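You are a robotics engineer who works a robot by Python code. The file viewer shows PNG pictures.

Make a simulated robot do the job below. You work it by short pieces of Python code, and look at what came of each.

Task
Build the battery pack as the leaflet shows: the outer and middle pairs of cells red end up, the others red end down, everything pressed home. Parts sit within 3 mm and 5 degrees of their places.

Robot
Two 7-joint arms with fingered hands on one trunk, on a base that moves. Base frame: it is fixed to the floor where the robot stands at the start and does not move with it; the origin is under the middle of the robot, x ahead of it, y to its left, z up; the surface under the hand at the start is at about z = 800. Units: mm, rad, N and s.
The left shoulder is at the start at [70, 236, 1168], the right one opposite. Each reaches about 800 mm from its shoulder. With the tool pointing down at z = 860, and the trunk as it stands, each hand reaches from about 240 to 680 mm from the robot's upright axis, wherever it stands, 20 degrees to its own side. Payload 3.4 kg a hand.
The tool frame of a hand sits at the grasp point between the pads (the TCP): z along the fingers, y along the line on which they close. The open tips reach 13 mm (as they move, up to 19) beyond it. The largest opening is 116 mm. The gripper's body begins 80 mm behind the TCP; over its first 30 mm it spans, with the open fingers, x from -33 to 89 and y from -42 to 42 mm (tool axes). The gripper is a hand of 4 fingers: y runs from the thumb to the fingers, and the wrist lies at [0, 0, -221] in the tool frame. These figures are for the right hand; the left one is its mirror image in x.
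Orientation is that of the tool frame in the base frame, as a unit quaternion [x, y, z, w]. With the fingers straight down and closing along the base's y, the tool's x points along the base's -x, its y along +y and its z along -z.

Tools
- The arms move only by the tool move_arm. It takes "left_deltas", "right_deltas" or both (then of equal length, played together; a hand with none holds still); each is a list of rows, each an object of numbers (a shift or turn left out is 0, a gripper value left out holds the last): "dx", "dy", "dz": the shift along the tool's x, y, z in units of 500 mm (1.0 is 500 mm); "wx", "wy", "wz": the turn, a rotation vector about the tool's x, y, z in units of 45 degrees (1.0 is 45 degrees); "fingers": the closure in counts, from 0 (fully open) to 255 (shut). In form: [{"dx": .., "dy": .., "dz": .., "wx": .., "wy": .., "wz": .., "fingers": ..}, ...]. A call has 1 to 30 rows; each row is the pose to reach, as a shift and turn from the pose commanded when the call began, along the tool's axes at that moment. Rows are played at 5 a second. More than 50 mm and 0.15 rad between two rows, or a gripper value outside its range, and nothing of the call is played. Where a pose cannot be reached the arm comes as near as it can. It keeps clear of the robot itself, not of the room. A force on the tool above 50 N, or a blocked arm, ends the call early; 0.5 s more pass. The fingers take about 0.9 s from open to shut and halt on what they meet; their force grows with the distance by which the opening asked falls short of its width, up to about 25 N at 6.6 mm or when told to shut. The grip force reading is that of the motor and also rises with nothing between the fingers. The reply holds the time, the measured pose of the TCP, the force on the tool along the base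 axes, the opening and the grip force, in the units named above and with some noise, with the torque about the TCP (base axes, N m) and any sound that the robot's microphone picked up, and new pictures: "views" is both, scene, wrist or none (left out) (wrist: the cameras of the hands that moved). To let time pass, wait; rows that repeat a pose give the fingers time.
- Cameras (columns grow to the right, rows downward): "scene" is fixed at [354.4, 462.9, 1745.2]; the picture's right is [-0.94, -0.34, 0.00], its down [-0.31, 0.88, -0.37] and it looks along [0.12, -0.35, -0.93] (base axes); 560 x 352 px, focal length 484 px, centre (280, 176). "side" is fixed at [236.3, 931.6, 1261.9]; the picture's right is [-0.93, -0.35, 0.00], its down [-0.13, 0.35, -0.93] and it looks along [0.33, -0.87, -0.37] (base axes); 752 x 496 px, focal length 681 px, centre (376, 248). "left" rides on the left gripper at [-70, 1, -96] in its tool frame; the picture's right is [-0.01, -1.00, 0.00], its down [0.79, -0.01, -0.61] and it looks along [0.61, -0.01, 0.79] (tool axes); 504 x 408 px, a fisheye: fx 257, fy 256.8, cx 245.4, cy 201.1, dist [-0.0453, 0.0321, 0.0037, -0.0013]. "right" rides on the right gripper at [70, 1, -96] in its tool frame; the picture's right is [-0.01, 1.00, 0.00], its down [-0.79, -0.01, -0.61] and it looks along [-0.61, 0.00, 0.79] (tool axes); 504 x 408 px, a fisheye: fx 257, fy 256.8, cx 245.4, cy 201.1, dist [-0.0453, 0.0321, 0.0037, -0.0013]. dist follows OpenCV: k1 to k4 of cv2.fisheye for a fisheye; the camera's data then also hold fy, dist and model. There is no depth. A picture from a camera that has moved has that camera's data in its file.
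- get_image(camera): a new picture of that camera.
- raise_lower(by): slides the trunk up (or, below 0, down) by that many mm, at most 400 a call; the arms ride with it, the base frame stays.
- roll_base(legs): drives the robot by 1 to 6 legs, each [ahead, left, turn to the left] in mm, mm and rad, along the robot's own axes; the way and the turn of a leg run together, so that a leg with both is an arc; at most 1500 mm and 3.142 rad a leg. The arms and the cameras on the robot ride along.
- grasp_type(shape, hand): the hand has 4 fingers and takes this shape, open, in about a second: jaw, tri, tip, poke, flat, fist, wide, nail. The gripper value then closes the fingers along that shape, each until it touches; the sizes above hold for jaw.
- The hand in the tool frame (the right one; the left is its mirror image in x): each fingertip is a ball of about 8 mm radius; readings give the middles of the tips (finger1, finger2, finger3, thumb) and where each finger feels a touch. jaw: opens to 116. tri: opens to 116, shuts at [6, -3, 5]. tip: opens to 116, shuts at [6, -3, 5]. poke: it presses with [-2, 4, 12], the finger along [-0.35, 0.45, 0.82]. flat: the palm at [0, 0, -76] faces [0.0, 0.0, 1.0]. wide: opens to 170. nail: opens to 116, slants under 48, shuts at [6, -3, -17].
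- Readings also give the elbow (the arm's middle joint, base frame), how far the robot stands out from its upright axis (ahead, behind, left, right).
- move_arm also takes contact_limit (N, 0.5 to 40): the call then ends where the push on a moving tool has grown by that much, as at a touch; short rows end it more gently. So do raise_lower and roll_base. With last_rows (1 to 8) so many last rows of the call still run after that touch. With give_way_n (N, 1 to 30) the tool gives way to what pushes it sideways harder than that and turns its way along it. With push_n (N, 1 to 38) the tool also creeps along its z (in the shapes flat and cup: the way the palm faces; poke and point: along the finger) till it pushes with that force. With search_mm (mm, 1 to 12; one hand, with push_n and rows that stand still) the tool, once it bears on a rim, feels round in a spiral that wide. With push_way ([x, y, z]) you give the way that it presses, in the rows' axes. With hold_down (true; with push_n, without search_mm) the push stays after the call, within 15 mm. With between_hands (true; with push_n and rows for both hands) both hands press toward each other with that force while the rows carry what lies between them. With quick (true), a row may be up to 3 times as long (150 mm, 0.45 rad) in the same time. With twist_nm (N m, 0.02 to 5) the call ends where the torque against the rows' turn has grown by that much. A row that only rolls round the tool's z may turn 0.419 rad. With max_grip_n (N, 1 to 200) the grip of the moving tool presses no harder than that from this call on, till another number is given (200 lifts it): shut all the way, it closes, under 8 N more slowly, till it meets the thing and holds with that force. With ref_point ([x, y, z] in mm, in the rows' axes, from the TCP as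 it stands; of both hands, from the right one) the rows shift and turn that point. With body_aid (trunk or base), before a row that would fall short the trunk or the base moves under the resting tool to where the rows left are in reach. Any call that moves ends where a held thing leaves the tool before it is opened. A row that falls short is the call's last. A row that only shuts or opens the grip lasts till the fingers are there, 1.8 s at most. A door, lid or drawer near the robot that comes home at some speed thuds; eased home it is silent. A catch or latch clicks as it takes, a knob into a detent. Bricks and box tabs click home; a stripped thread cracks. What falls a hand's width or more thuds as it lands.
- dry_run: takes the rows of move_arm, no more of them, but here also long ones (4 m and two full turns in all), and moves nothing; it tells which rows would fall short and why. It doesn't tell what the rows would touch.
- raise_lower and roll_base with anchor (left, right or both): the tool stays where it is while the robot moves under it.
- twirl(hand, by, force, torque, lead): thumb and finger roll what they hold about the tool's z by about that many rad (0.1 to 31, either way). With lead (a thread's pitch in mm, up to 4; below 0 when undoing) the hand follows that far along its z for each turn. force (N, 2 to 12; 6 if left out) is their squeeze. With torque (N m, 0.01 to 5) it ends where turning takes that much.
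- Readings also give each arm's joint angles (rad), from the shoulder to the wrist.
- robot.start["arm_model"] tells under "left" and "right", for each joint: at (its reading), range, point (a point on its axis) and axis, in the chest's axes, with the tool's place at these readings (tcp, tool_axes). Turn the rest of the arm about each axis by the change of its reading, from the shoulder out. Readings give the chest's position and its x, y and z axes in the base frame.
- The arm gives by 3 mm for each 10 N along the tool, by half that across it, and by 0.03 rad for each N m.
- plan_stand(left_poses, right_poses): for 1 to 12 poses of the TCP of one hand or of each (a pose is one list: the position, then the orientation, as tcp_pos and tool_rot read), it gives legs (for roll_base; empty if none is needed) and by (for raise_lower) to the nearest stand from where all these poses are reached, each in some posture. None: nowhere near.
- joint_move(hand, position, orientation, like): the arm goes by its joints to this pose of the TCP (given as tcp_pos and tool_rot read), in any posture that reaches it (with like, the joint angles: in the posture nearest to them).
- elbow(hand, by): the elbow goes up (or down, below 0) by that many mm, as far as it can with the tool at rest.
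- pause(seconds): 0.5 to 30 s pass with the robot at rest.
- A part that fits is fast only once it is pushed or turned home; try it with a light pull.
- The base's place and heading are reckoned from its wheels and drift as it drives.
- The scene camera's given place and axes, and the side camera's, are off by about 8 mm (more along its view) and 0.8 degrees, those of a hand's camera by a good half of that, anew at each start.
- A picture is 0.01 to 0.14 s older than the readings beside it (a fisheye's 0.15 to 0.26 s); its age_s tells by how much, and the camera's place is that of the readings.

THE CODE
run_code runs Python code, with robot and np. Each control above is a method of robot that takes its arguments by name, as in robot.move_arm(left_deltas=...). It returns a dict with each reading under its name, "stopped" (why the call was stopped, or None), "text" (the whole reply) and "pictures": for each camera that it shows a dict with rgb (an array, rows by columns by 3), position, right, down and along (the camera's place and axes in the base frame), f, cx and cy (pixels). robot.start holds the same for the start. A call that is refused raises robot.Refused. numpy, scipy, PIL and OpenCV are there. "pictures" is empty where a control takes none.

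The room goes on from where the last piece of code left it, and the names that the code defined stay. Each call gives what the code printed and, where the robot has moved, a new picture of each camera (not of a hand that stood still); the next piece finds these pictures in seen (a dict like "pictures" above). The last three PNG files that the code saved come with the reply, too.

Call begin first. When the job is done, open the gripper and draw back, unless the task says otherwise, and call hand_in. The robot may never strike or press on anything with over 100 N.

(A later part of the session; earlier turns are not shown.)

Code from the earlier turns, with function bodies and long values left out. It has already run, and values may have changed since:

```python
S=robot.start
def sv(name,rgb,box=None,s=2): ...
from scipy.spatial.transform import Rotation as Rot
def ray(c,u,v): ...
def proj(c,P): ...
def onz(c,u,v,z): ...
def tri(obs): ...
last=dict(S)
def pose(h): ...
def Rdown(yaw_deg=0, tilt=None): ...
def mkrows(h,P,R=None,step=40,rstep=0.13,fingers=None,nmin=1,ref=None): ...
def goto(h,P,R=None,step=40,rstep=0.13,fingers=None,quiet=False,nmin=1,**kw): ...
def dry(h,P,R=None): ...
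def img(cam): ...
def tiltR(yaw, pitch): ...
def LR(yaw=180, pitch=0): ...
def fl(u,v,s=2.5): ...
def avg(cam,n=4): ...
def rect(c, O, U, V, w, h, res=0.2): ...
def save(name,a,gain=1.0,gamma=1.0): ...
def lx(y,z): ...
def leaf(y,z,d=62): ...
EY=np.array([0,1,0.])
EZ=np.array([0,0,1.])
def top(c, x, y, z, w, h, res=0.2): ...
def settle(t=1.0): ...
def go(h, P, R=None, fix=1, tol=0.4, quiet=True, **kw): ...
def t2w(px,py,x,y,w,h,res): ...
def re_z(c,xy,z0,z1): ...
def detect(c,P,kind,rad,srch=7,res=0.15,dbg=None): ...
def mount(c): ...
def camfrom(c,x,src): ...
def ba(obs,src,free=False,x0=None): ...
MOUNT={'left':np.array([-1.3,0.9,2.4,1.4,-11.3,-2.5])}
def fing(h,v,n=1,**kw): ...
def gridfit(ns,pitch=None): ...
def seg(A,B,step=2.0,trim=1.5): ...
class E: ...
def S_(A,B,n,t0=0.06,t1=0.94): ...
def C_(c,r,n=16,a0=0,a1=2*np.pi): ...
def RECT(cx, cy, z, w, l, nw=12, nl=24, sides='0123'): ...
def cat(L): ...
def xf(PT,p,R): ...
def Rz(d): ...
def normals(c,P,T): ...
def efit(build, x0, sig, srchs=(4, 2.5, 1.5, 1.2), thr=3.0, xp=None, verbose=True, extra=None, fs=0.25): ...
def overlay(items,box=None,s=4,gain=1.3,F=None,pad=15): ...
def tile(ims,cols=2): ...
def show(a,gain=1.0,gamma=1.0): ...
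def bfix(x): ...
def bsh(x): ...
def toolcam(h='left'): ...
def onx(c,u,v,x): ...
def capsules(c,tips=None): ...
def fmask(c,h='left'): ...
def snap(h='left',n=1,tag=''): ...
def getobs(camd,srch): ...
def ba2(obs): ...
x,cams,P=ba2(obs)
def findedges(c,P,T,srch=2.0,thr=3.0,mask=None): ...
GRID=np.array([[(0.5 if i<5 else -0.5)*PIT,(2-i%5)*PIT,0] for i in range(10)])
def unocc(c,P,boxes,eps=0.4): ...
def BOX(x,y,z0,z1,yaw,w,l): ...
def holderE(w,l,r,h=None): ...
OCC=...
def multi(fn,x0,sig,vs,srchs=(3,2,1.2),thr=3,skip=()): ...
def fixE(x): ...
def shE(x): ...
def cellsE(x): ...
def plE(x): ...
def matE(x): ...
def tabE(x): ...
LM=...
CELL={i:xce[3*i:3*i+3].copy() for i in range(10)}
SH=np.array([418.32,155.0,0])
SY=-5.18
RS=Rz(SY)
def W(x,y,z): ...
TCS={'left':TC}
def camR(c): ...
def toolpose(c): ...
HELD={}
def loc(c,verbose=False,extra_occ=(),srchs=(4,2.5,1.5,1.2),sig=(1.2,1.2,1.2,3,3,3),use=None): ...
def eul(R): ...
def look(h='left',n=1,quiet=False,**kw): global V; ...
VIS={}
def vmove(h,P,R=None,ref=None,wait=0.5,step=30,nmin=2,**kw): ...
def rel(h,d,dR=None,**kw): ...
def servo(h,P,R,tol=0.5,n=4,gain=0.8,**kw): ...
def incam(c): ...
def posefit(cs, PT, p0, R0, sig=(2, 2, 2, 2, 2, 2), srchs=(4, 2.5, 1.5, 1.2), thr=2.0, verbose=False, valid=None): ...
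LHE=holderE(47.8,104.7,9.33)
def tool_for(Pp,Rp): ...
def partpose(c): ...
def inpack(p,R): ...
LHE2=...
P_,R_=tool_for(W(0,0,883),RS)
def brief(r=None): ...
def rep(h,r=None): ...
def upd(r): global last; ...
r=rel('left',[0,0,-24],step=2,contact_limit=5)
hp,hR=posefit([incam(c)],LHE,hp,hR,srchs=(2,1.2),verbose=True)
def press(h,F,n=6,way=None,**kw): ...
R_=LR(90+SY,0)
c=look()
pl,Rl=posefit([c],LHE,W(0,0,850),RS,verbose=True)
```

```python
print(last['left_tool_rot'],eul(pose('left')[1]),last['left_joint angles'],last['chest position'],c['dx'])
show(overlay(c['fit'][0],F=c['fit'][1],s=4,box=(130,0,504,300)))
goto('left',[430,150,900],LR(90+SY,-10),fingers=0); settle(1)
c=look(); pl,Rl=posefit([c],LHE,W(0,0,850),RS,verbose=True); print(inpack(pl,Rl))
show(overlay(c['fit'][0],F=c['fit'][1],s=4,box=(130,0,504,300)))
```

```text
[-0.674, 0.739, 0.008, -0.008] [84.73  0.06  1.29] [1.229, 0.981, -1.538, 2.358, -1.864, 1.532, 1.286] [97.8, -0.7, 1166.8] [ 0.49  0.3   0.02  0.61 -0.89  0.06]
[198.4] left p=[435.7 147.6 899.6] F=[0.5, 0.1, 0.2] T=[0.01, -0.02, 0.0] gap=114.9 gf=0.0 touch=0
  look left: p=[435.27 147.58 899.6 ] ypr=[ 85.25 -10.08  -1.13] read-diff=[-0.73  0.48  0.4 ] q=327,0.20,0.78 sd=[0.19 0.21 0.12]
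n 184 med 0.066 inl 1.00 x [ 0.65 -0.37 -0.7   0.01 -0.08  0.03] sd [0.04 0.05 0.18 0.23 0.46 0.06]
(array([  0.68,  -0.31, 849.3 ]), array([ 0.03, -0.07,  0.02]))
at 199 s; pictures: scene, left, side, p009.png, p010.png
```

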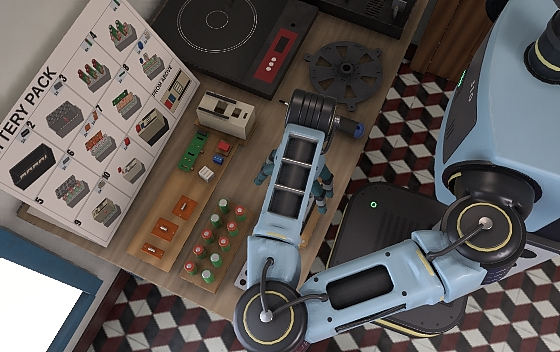

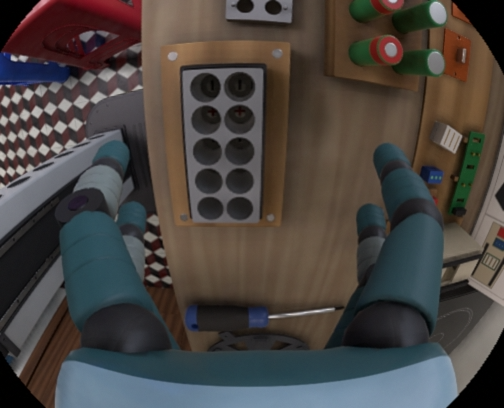

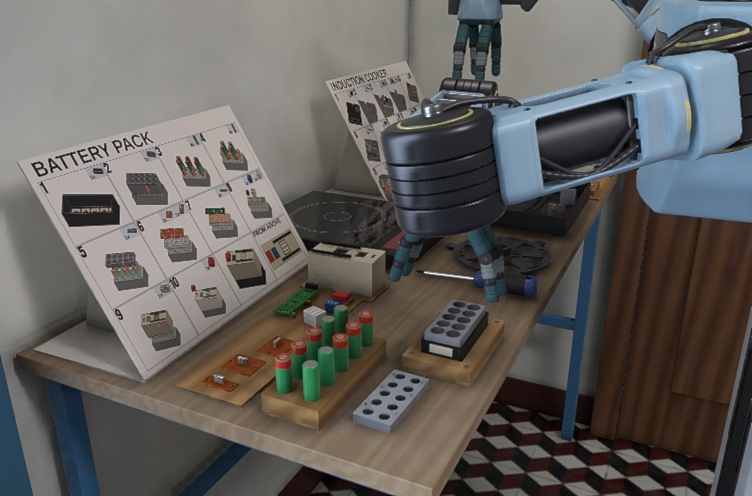

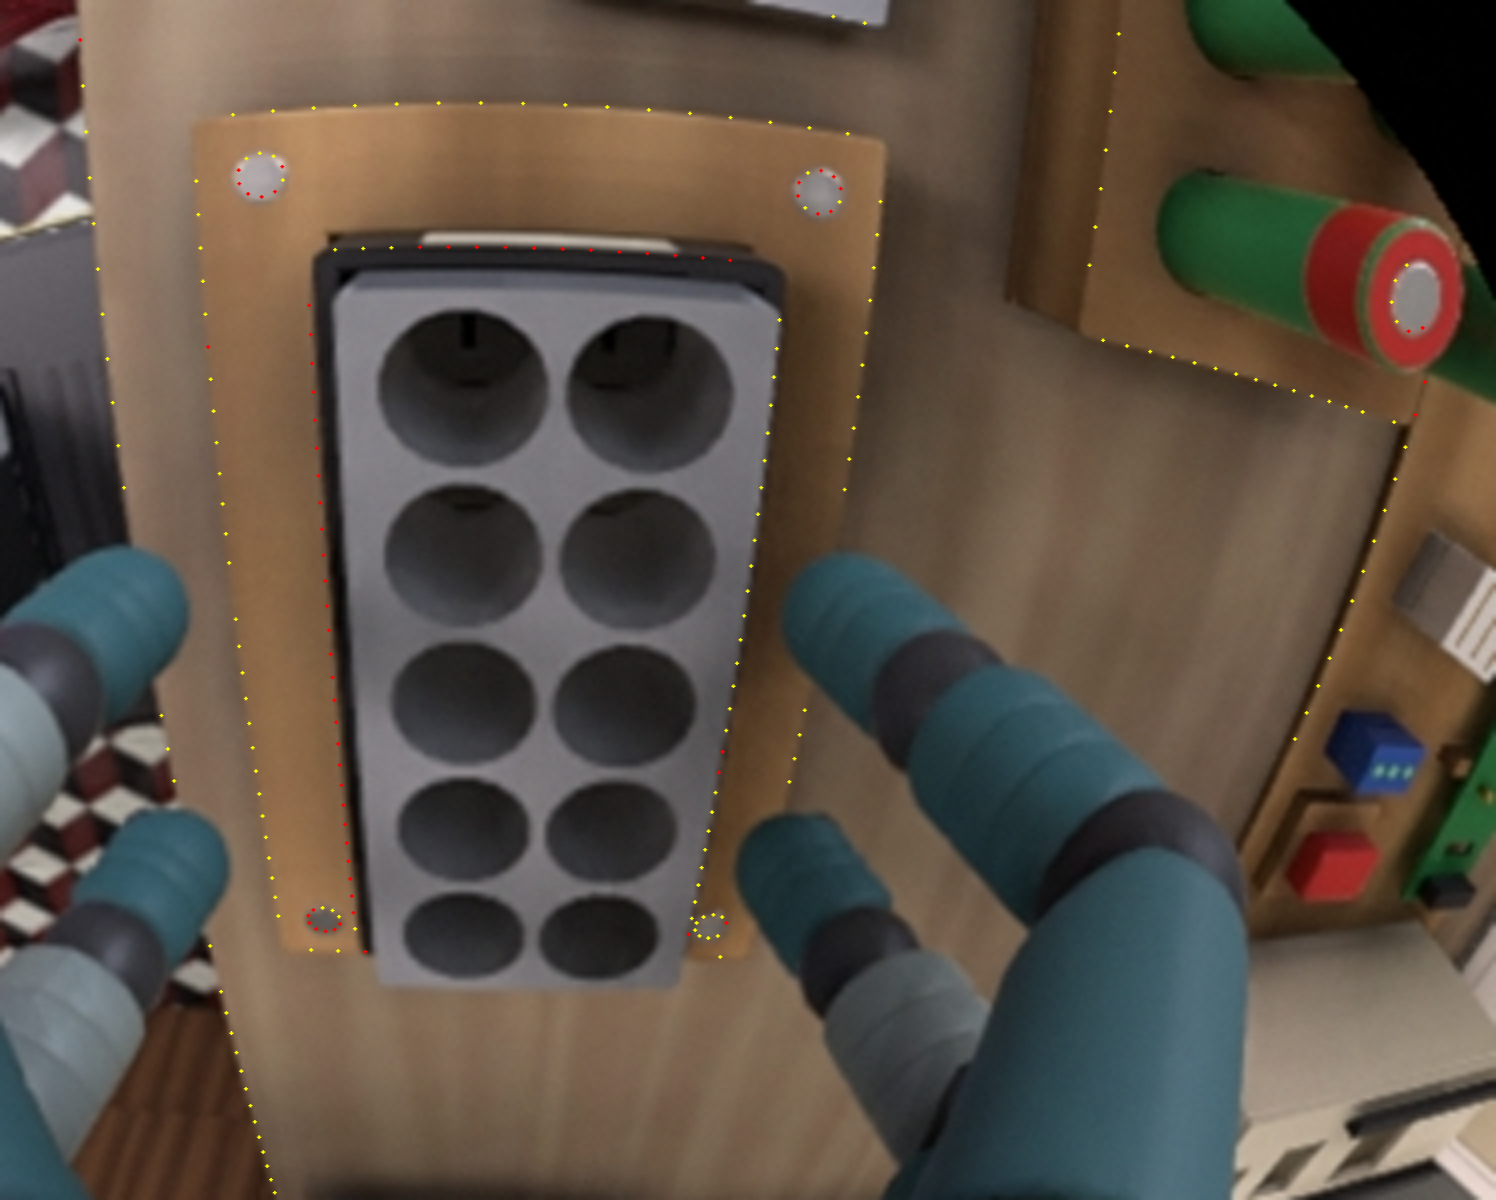

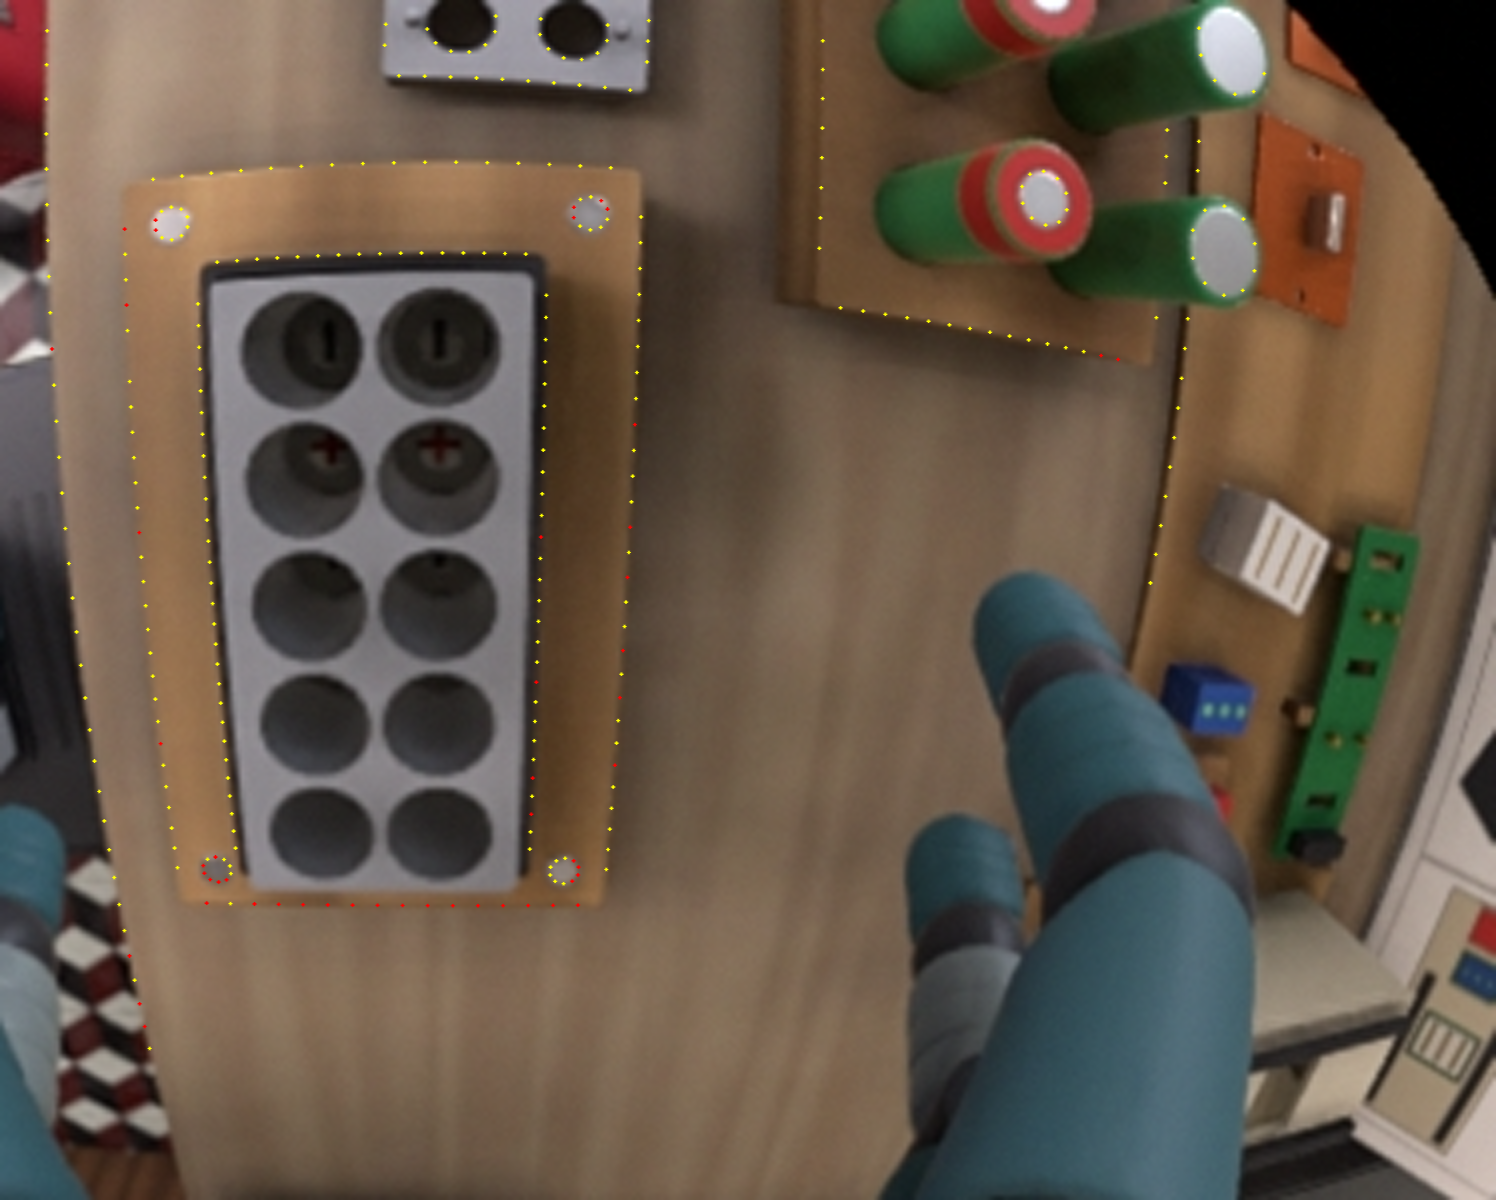

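```python
HP,HR=pl.copy(),Rz(SY+0.0); HP[2]=849.4
LM.pop('plates'); LM['lh']=xf(LHE,HP,HR)
PIN=np.array([-19,0,4.3])
def tcp_for(pinch,R): return np.asarray(pinch,float)-R.apply(PIN)
def reach(h,P,R):
    d=robot.dry_run(**{h+'_deltas':mkrows(h,P,R,100,0.4)})
    return 'ok' if 'every row' in d['text'] else d['text'].split('\n')[0]
for yaw in(40,130,-50):
    for i in(0,9):
        R=LR(yaw,30); print('pick',yaw,i,reach('left',tcp_for(CELL[i]+[0,0,-5],R),R), reach('left',tcp_for(CELL[i]+[0,0,70],R),R))
for yaw in(-5,15,40,85):
    for g in(0,9):
        R=LR(yaw,30); q=HP+HR.apply(GRID[g]); print('put',yaw,g,reach('left',tcp_for(q+[0,0,25],R),R),reach('left',tcp_for(q+[0,0,95],R),R))
```

```text
pick 40 0 ok ok
pick 40 9 ok ok
pick 130 0 ok ok
pick 130 9 ok ok
pick -50 0 ok ok
pick -50 9 ok ok
put -5 0 ok ok
put -5 9 ok ok
put 15 0 ok ok
put 15 9 ok ok
put 40 0 ok ok
put 40 9 ok ok
put 85 0 ok ok
put 85 9 ok ok
at 199 s; pictures: scene, side
```

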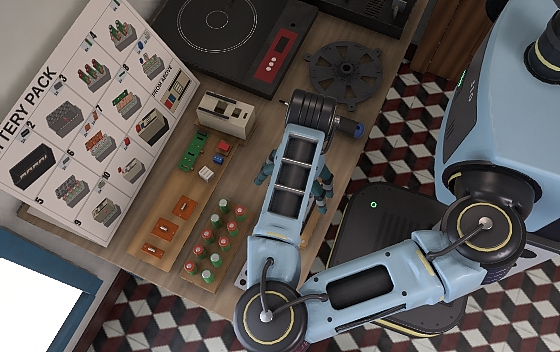

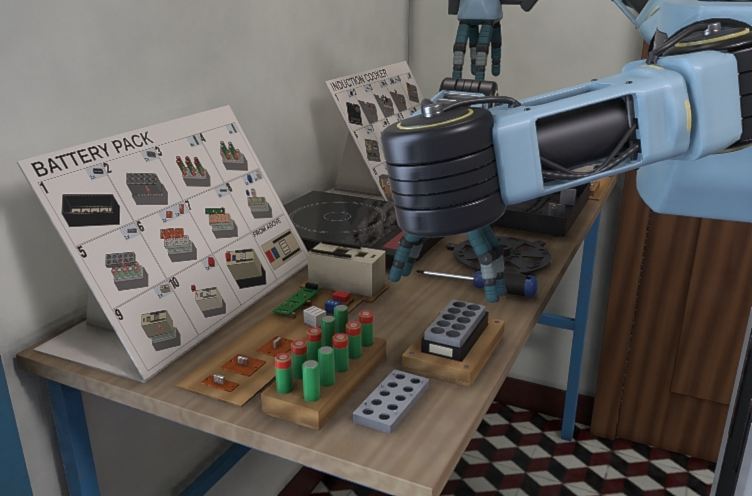

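```python
RP=LR(40,30)
goto('left',[470,190,935],LR(60,15),fingers=190,quiet=True)
goto('left',tcp_for(CELL[9]+[0,0,25],RP),RP); settle(0.5); c=look()
servo('left',tcp_for(CELL[9]+[0,0,14],RP),RP,0.6)
c=V; print(last['left_fingertips'],last['left_joint angles'])
tips=c['p']+c['Rt'].apply(np.array(last['left_fingertips']))
show(overlay(c['fit'][0]+[(c,tips)],s=2.5,box=(0,0,504,408)))
```

```text
[202.5] left p=[510.5 209.4 909.4] F=[0.6, 0.1, -0.1] T=[-0.03, 0.0, 0.0] gap=29.8 gf=0.1 touch=0
  look left: p=[511.18 208.45 908.07] ypr=[40.22 30.13  0.3 ] read-diff=[ 0.38 -0.85 -1.23] q=447,0.10,0.87 sd=[0.11 0.1  0.07]
  servo 3 err [ 0.45 -0.82 -0.19] [ 0.36 -0.28 -0.12] q 434 0.12 0.85
[[-18.9, 23.1, 5.5], [19.3, 22.8, 5.1], [18.6, -22.9, 3.6], [-18.8, -22.7, 5.1]] [1.206, 0.956, -1.332, 1.632, -1.264, 1.635, -0.215]
at 208 s; pictures: scene, left, side, p011.png
```

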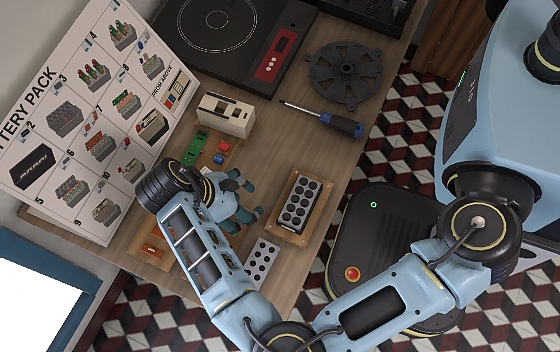

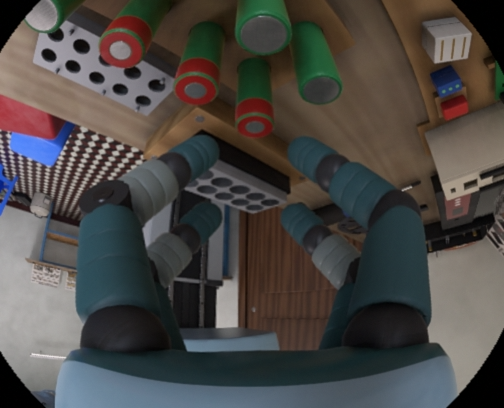

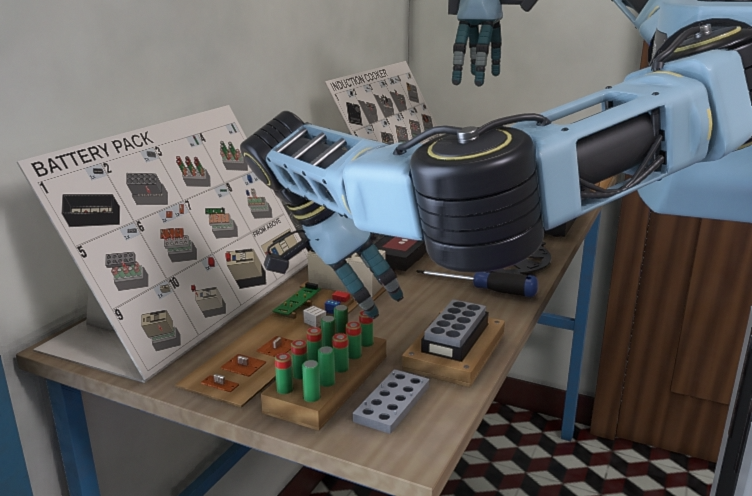

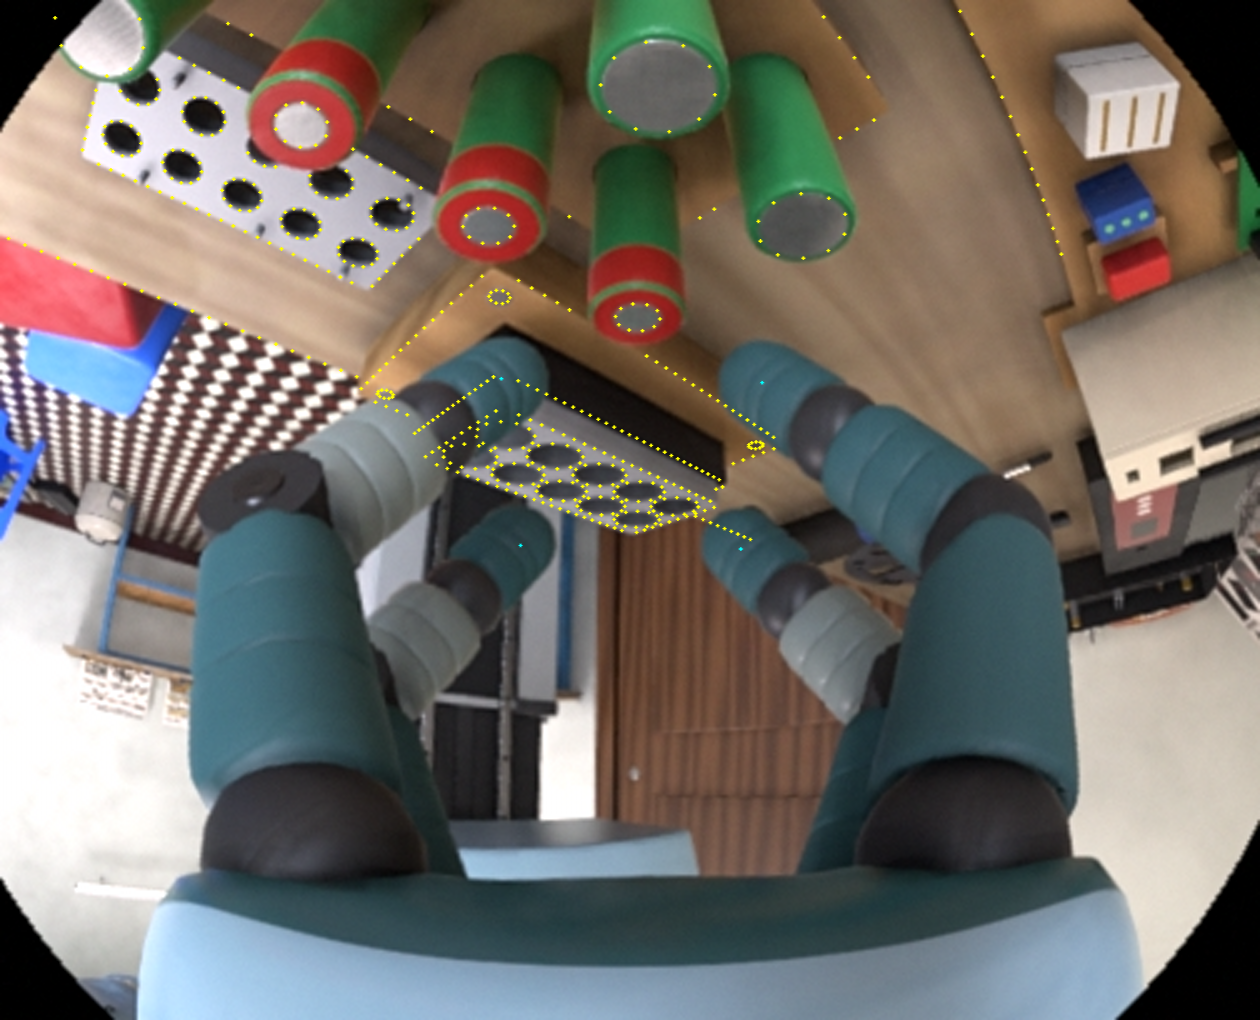

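```python
def grip(h,vals,force):
    r=upd(robot.move_arm(**{h+'_deltas':[{'fingers':v} for v in vals]},max_grip_n=force)); rep(h); return r
fing('left',197,2)
vmove('left',tcp_for(CELL[9]+[0,0,-5.5],RP),RP,step=6,contact_limit=3); look()
servo('left',tcp_for(CELL[9]+[0,0,-5.5],RP),RP,0.7,n=3,gain=0.6,contact_limit=3)
pre=V
grip('left',[205,212,220,228,235,235,235],14); print(last['left_fingertips'],last.get('left_touch'))
del LM['ce9']; del OCC['ce9']
c=look(); c_grip=c
rel('left',[0,0,30],step=6,contact_limit=6); rep('left')
rel('left',[0,0,45],step=15); c=look()
show(tile([overlay([(cc,CELL[9][None])],box=(170,0,340,200),s=4) for cc in(pre,c_grip,c)],3))
```

```text
look left: p=[510.45 207.8  876.59] ypr=[39.95 30.02 -0.29] read-diff=[ 0.85 -0.8  -0.61] q=341,0.13,0.82 sd=[0.09 0.08 0.06]
  servo 2 err [-0.69  0.26  0.56] [0.21 0.02 0.42] q 341 0.12 0.84
[216.9] left p=[510.4 208.7 875.3] F=[-0.04, 0.21, -0.13] T=[0.02, 0.04, 0.0] gap=16.3 gf=13.5 touch=4
[[-19.3, 13.2, 2.5], [19.1, 4.5, 0.9], [19.1, -5.6, 1.8], [-18.9, -15.1, 1.8]] [[-18.8, 8.2, 2.9], None, None, [-18.3, -10.6, 3.0]]
  look left: p=[510.87 208.52 876.06] ypr=[39.48 30.13 -0.21] read-diff=[ 0.47 -0.18  0.76] q=250,0.12,0.86 sd=[0.08 0.08 0.06]
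[219.1] left p=[509.9 208.8 905.5] F=[-0.02, 0.26, -0.49] T=[0.01, 0.0, -0.03] gap=16.3 gf=14.1 touch=4
  look left: p=[510.26 208.87 951.14] ypr=[39.47 30.09 -0.23] read-diff=[ 0.46 -1.33 -0.26] q=359,0.08,0.87 sd=[0.21 0.19 0.15]
at 221 s; pictures: scene, left, side, p012.png
```

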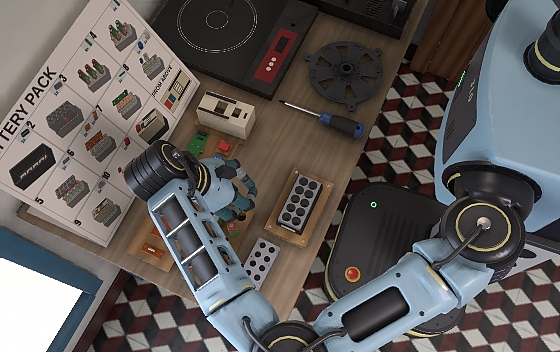

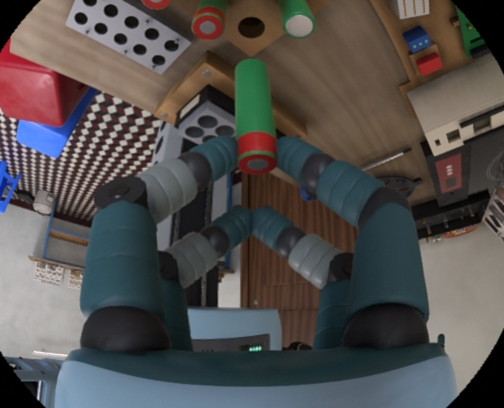

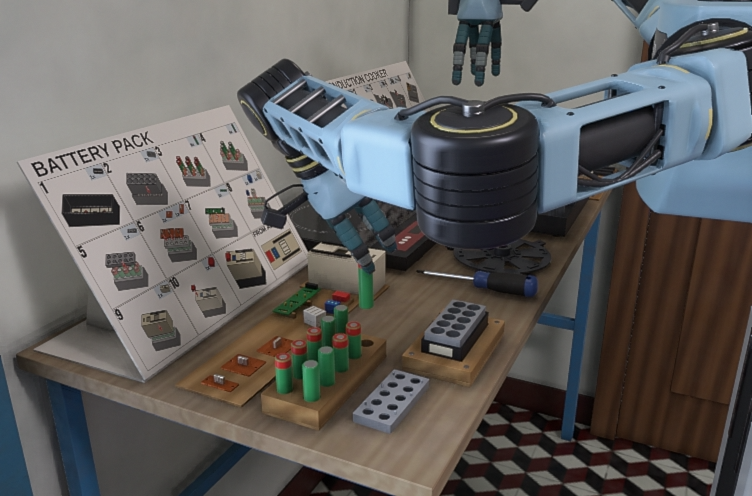

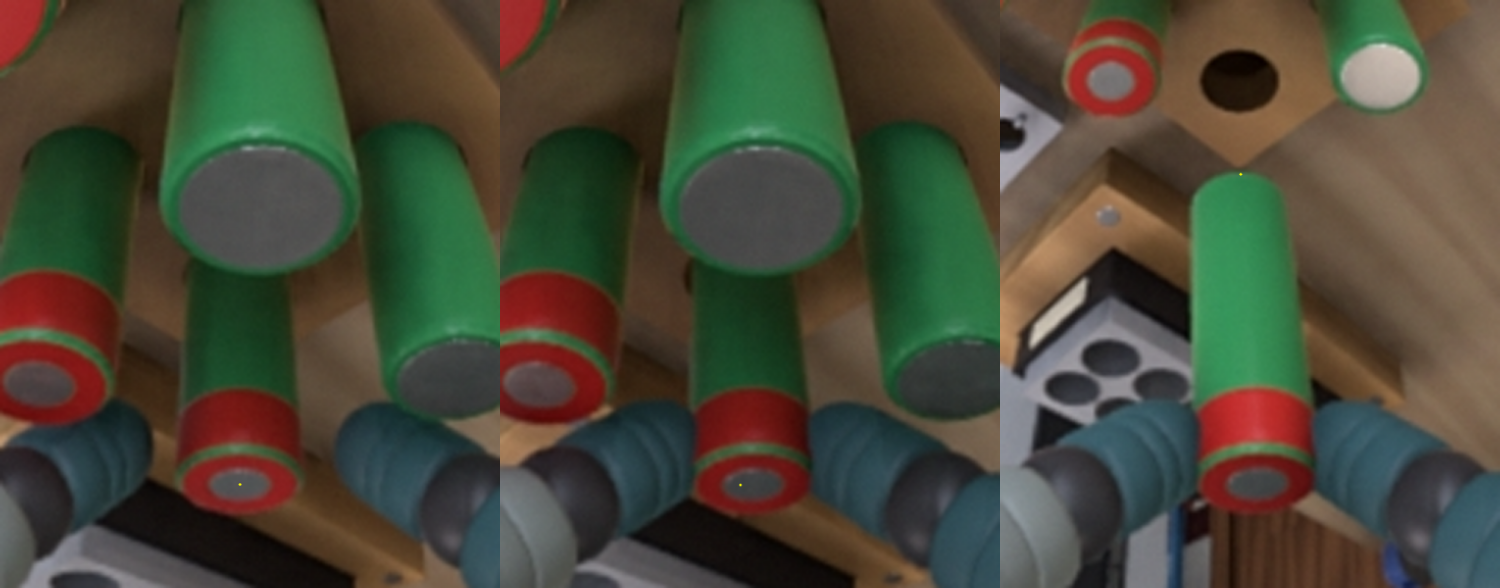

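```python
CR=[9.0];CL=65.0
def cellE(c,ptop,ax,red,r=None,L=None,fil=0.9,zs=(13,62)):
    # ax: unit vector from bottom to top
    r=r or CR[0];L=L or CL
    v=c['position']-ptop; v=v-(v@ax)*ax; D=np.linalg.norm(v); e1=v/D; e2=np.cross(ax,e1)
    R=Rot.from_matrix(np.stack([e1,e2,ax],1)); a=np.arccos(r/D)
    L_=[S_([r*np.cos(a),s*r*np.sin(a),-zs[0]],[r*np.cos(a),s*r*np.sin(a),-zs[1]],20,0,1) for s in(-1,1)]
    L_.append(C_([0,0,0],4.09 if red else 7.3,16))
    # outline of the rounded lower edge
    ph=np.linspace(-1.1,1.1,14);P=[];T=[]
    for f in ph:
        q=np.array([(r-fil)*np.cos(f),(r-fil)*np.sin(f),-L+fil]);t=np.array([-np.sin(f),np.cos(f),0])
        w=q-R.inv().apply(c['position']-ptop);n=np.cross(w,t);n/=np.linalg.norm(n)
        if n[2]>0:n=-n
        P.append(q+fil*n);T.append(t)
    L_.append((np.array(P),np.array(T)))
    return xf(cat(L_),ptop,R)
def basis(ax):
    e2=np.array([0,1.,0]);e2=e2-(e2@ax)*ax;e2/=np.linalg.norm(e2);return np.cross(e2,ax),e2
def cellfit(cs,pt0,ax0,red,sig=(0.7,1.5,0.3,2,2),srchs=(5,3,1.5,1.2),free=False,verbose=True):
    e1,e2=basis(ax0)
    def un(x):
        ax=ax0+np.radians(x[3])*e1+np.radians(x[4])*e2
        return pt0+x[0]*e1+x[1]*e2+x[2]*ax0,ax/np.linalg.norm(ax)
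    x=efit(lambda x:[(c,*cellE(c,*un(x),red,CR[0]+x[5],CL+x[6])) for c in cs],np.zeros(7),list(sig)+([1,0.01] if free else [0.05,0.01]),srchs,2.0,verbose=verbose)
    return un(x)
pt0=pre['Rt'].inv().apply(CELL[9]-pre['p']);ax0=pre['Rt'].inv().apply(EZ); print(pt0,ax0)
pt0=c_grip['Rt'].inv().apply(CELL[9]-c_grip['p']); print(pt0)
ci=incam(c);ci['mask']=None
pt,ax=cellfit([ci],pt0,ax0,True,free=True); print(pt,ax,pt-CL*ax)
show(overlay(efit.last[0],F=efit.last[1],s=8))
# radius from the cells in the tray
def bb(x):
    out=[]
    for v,i in[(6,9),(6,8),(6,7),(7,7),(7,8),(8,5),(8,6),(12,9),(14,9),(15,9),(16,9)]:
        P,T=cellE(cams[v],CELL[i],EZ,True,x[0],zs=(13,38)); out.append((cams[v],P[:40],T[:40]))
    return out
efit(bb,[9.0],[1],(2,1.2))
```

```text
[-15.65   0.76  -0.8 ] [ 0.5  -0.   -0.86]
[-15.61   0.69  -0.89]
n 69 med 0.101 inl 0.94 x [ 0.26 -2.36  0.04  1.04 -2.02  0.05  0.  ] sd [0.39 0.08 0.23 0.23 0.12 0.05 0.01]
[-15.82  -1.67  -1.05] [ 0.49 -0.04 -0.87] [-47.39   0.81  55.72]
n 412 med 0.251 inl 0.68 x [9.02] sd [0.03]
at 221 s; pictures: p013.png
```

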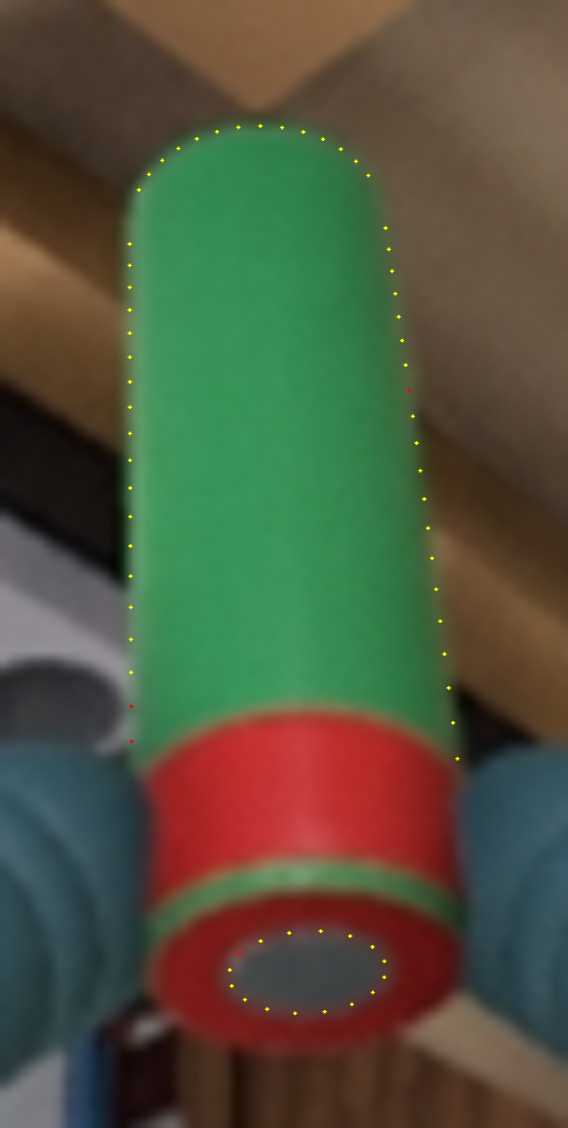

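```python
def RR(yaw,pitch):  # right hand; pitch>0 turns the fingers the way the camera looks
    return Rot.from_euler('z',yaw,degrees=True)*Rot.from_euler('y',-pitch,degrees=True)*Rot.from_quat([0,1,0,0])
rc0=dict(S['pictures']['right']); rc0['tcp']=np.array(S['right_tcp_pos']); rc0['R']=Rot.from_quat(S['right_tool_rot'])
a,b=mount(rc0); TCR=dict(rc0); TCR['position']=np.array([70,1,-96.]); M=b.as_matrix(); TCR['right'],TCR['down'],TCR['along']=M[:,0],M[:,1],M[:,2]
TCS['right']=TCR; MOUNT['right']=np.zeros(6)
print(RR(85,25).apply([0,0,1]),reach('right',[410,-60,960],RR(85,25)),reach('right',[410,-40,885],RR(85,25)),last['right_joint angles'])
```

```text
[ 0.04  0.42 -0.91] ok ok [2.367, 0.99, -1.927, 1.976, -1.061, 1.703, 2.513]
at 221 s; pictures: scene, side
```

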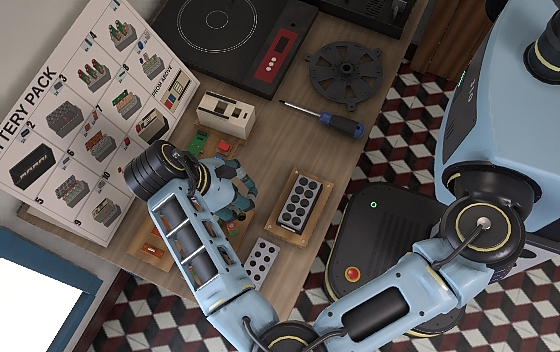

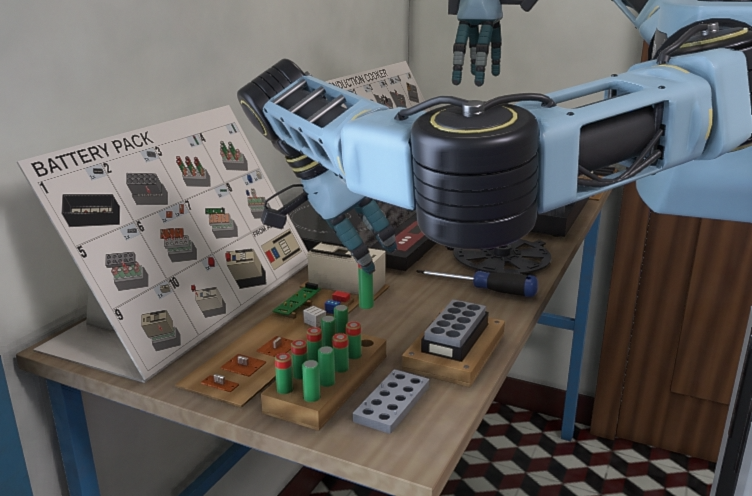

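```python
goto('right',[405,-70,980],RR(85,25))
goto('right',[405,-30,890],RR(85,25),step=20,contact_limit=5); settle(0.5)
cr=look('right',n=2,sig=(4,4,4,8,8,8),srchs=(7,5,3,1.5,1.2),verbose=True)
def cell_tool(pbot,yaw):
    # tool pose that sets the held cell upright with its lower end at pbot
    R=LR(yaw,30); a=R.apply(ax); w=np.cross(a,EZ); R=Rot.from_rotvec(w/max(np.linalg.norm(w),1e-9)*np.arcsin(np.linalg.norm(w)))*R
    return np.asarray(pbot,float)-R.apply(pt-CL*ax),R
def heldcell():
    e1,e2=basis(ax); HELD['left']=(pt-ax*CL/2,Rot.from_matrix(np.stack([e1,e2,ax],1)),np.array([9,9,CL/2]))
heldcell()
def hole(g): return HP+HR.apply(GRID[g])
P_,R_=cell_tool(hole(9)+[0,0,32],SY); goto('left',P_,R_,step=25); 
P_,R_=cell_tool(hole(9)+[0,0,8],SY); goto('left',P_,R_,step=12); settle(0.5)
c=look(); cr=look('right',n=2,sig=(4,4,4,8,8,8),srchs=(7,5,3,1.5,1.2))
def cellw(c): return c['p']+c['Rt'].apply(pt),c['Rt'].apply(ax)
a,b=cellw(c); print(a-CL*b-hole(9),b)
show(overlay(c['fit'][0]+[(c,*cellE(c,a,b,True))],s=3.5,box=(100,0,420,200)))
show(overlay(cr['fit'][0]+[(cr,*cellE(cr,a,b,True))],s=5,box=(120,80,400,300)))
```

```text
[224.0] right p=[404.6 -70.6 979.1] F=[1.0, 0.1, 0.3] T=[-0.01, 0.01, -0.02] gap=115.9 gf=0.0 touch=0
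[229.1] right p=[405.  -29.3 890.1] F=[-0.2, 0.9, -0.2] T=[0.0, 0.02, -0.02] gap=115.9 gf=0.0 touch=0
n 577 med 0.303 inl 0.61 x [ 4.31 -1.14  0.59 -6.12  1.56  1.11] sd [0.24 0.26 0.39 0.93 0.76 1.03]
  look right: p=[402.53 -27.91 889.85] ypr=[ 84.91 -25.19  -0.17] read-diff=[-2.47  1.39 -0.35] q=577,0.30,0.61 sd=[0.24 0.26 0.39]
[231.5] left p=[390.4 115.2 952.2] F=[0.2, -0.4, 0.0] T=[0.02, 0.0, -0.01] gap=15.2 gf=14.2 touch=4
[232.4] left p=[390.7 118.  931.1] F=[0.0, -0.1, -0.9] T=[-0.02, 0.03, 0.02] gap=15.2 gf=13.7 touch=4
  look left: p=[391.87 117.49 929.87] ypr=[-6.28 28.87 -2.49] read-diff=[ 1.07 -0.41 -1.13] q=401,0.10,0.87 sd=[0.16 0.16 0.12]
  look right: p=[402.3  -28.63 889.83] ypr=[ 84.9  -25.24  -0.22] read-diff=[-3.4  -0.53 -0.17] q=545,0.31,0.61 sd=[0.25 0.27 0.39]
[ 1.11 -0.53  8.81] [-0.  0.  1.]
at 233 s; pictures: scene, right, left, side, p014.png, p015.png
```

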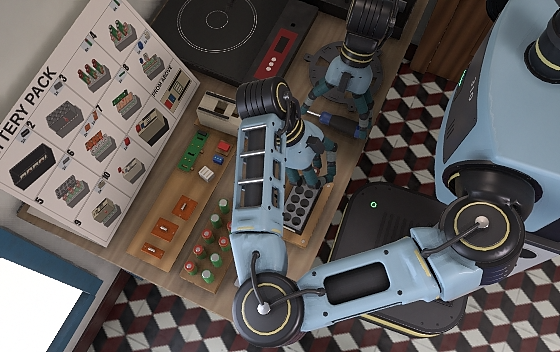

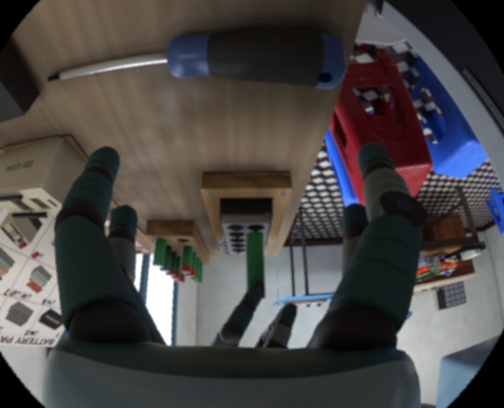

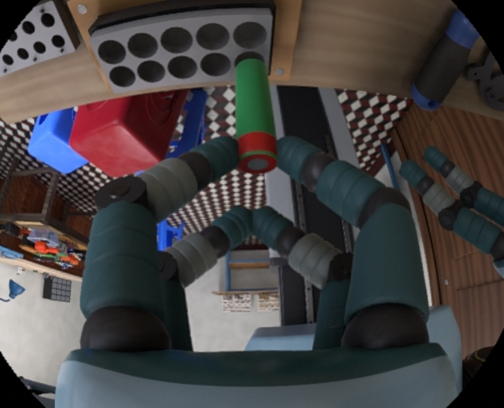

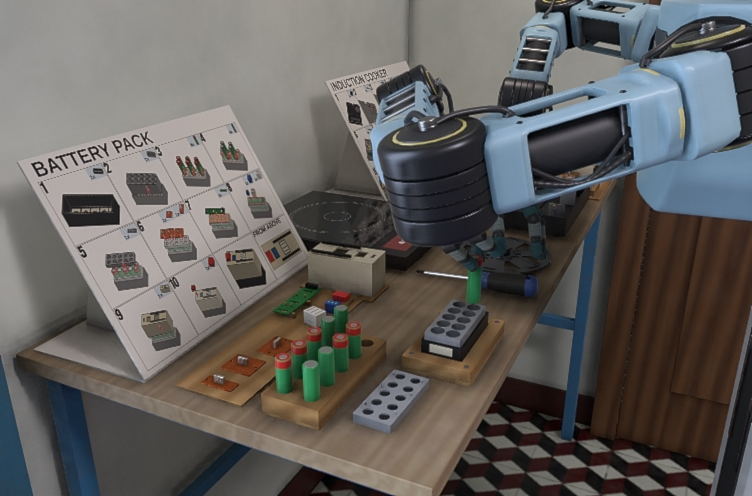

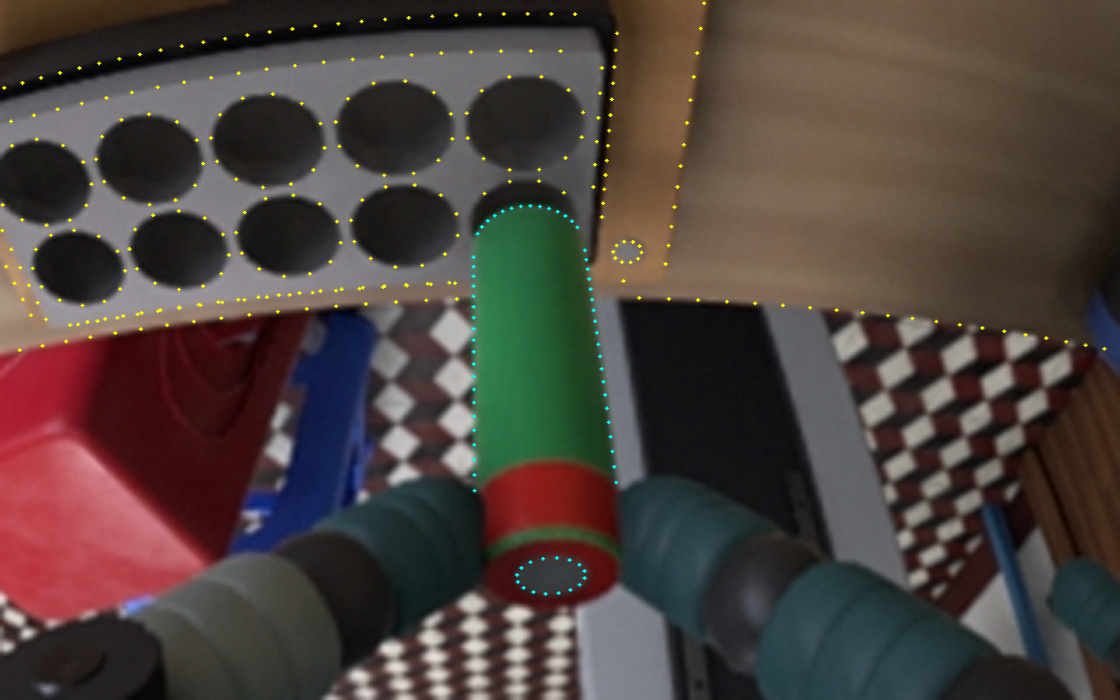

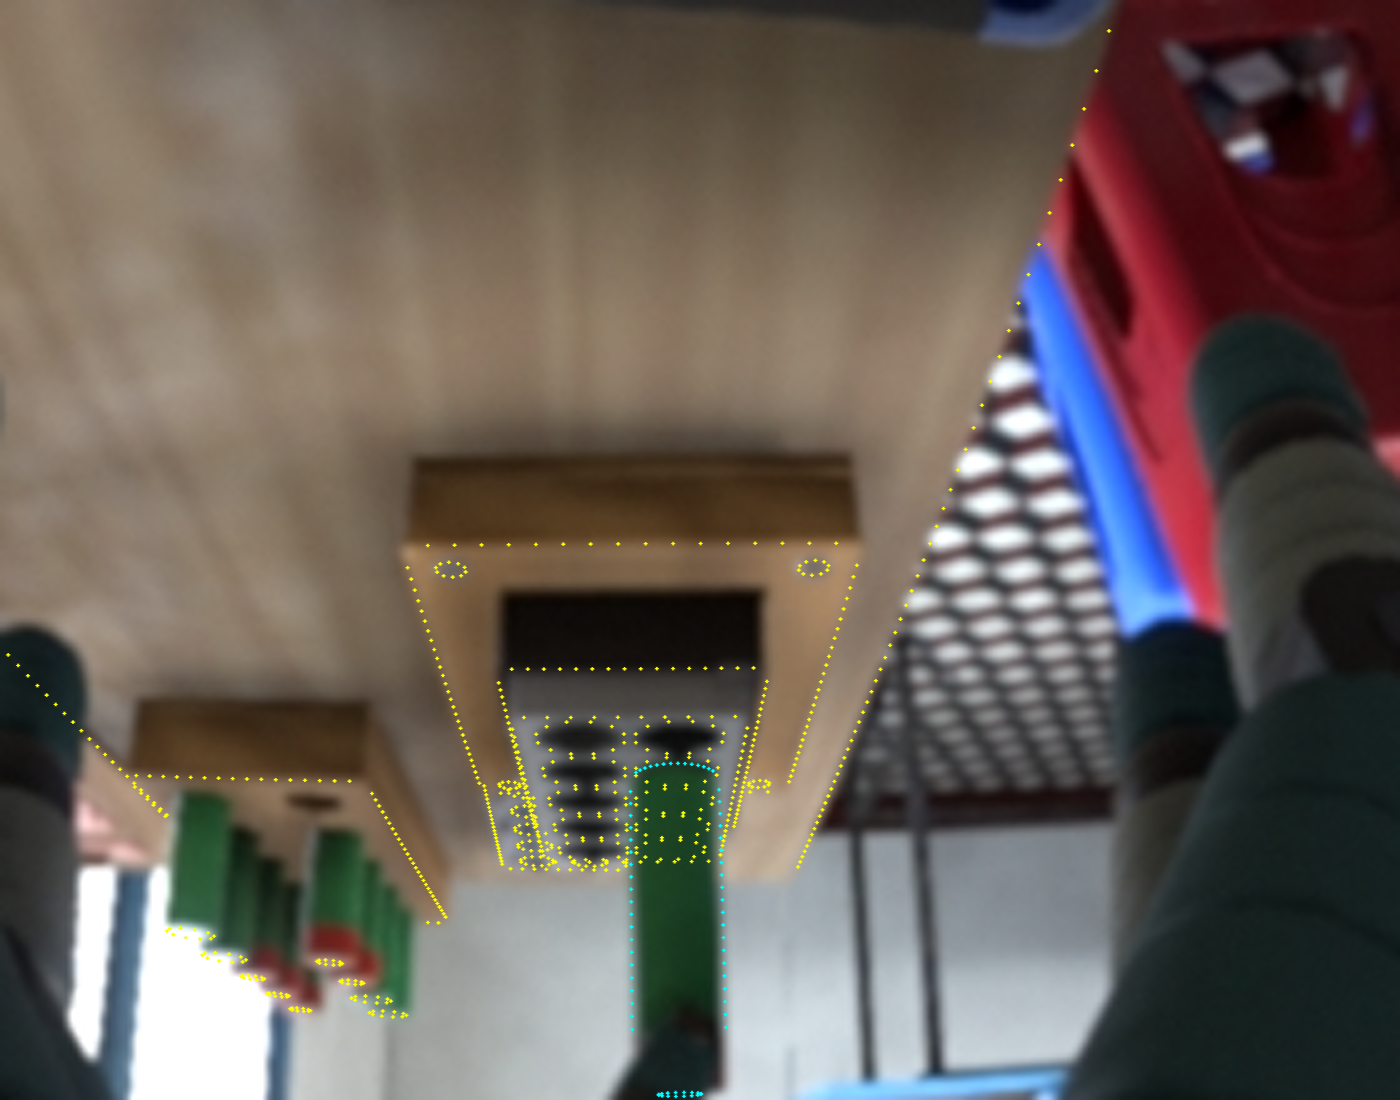

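```python
def cellfit2(cl,cr,red):
    a,b=cellw(cl); e1=np.cross(EY,b);e1/=np.linalg.norm(e1);e2=np.cross(b,e1)
    def un(x):
        bb=b+np.radians(x[3])*e1+np.radians(x[4])*e2
        return a+x[0]*e1+x[1]*e2+x[2]*b,bb/np.linalg.norm(bb)
    def bl(x):
        P,T=cellE(cr,*un(x),red,CR[0]+x[6],zs=(22,62)); k=np.r_[0:40,56:70]
        return [(cl,*cellE(cl,*un(x),red,CR[0]+x[5])),(cr,P[k],T[k])]
    cl=dict(cl);cl['mask']=None;cr=dict(cr);cr['mask']=None
    x=efit(bl,np.zeros(7),[1,1,.5,2,2,.2,.3],(2,1.2),2.0)
    a2,b2=un(x); print('bottom shift',(a2-CL*b2)-(a-CL*b))
    return a2,b2
cellfit2(c,cr,True)
P_,R_=cell_tool(hole(9)+[0,0,2.5],SY)
def servo_pt(h,local,target,R,tol=0.3,n=8,gain=0.7,ztol=1.0,**kw):
    # bring a point fixed in the tool over the target
    for i in range(n+1):
        c=VIS[h]; q=c['p']+c['Rt'].apply(local); e=np.asarray(target)-q; er=(R*c['Rt'].inv()).as_rotvec()
        if (np.linalg.norm(e[:2])<tol and abs(e[2])<ztol and np.linalg.norm(er)<0.012) or i==n: break
        g=gain if np.linalg.norm(e[:2])<1.5 else 1
        e2=e*[g,g,1 if abs(e[2])>ztol*0.6 else 0]
        Rn=R if np.linalg.norm(er)>0.007 else c['Rt']
        r=vmove(h,q+e2-Rn.apply(local),Rn,**kw); look(h,quiet=True)
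        if r['stopped']: break
    print('  servo',i,'err',e,np.degrees(er),'q %d %.2f %.2f'%c['q']); return e
servo_pt('left',pt-CL*ax,hole(9)+[0,0,2.5],R_)
r=rel('left',[0,0,-8],step=1.5,contact_limit=2); rep('left'); c=look()
ci=incam(c);ci['mask']=None
pt2,ax2=cellfit([ci],pt,ax,True,srchs=(2,1.2))
a,b=cellw(c); print(a-CL*b-hole(9),b)
```

```text
n 119 med 0.141 inl 0.83 x [-0.04 -0.17 -0.05 -0.06 -0.05  0.07 -0.26] sd [0.16 0.07 0.1  0.18 0.12 0.05 0.08]
bottom shift [ 0.03 -0.12 -0.05]
  servo 8 err [-0.17  0.07  0.83] [-0.03  0.15 -0.09] q 366 0.09 0.87
[243.9] left p=[391.3 116.9 915.1] F=[-0.12, -0.1, -0.49] T=[-0.01, -0.01, 0.06] gap=15.2 gf=13.9 touch=4
  look left: p=[390.95 117.42 914.01] ypr=[-6.29 28.91 -2.46] read-diff=[-0.35  0.52 -1.09] q=362,0.10,0.86 sd=[0.14 0.13 0.11]
n 61 med 0.165 inl 0.75 x [ 0.26 -0.16  0.15  0.59  0.03  0.03 -0.  ] sd [0.36 0.08 0.22 0.26 0.12 0.04 0.01]
[ 0.15 -0.57 -7.06] [-0. -0.  1.]
at 244 s; pictures: scene, left, side
```

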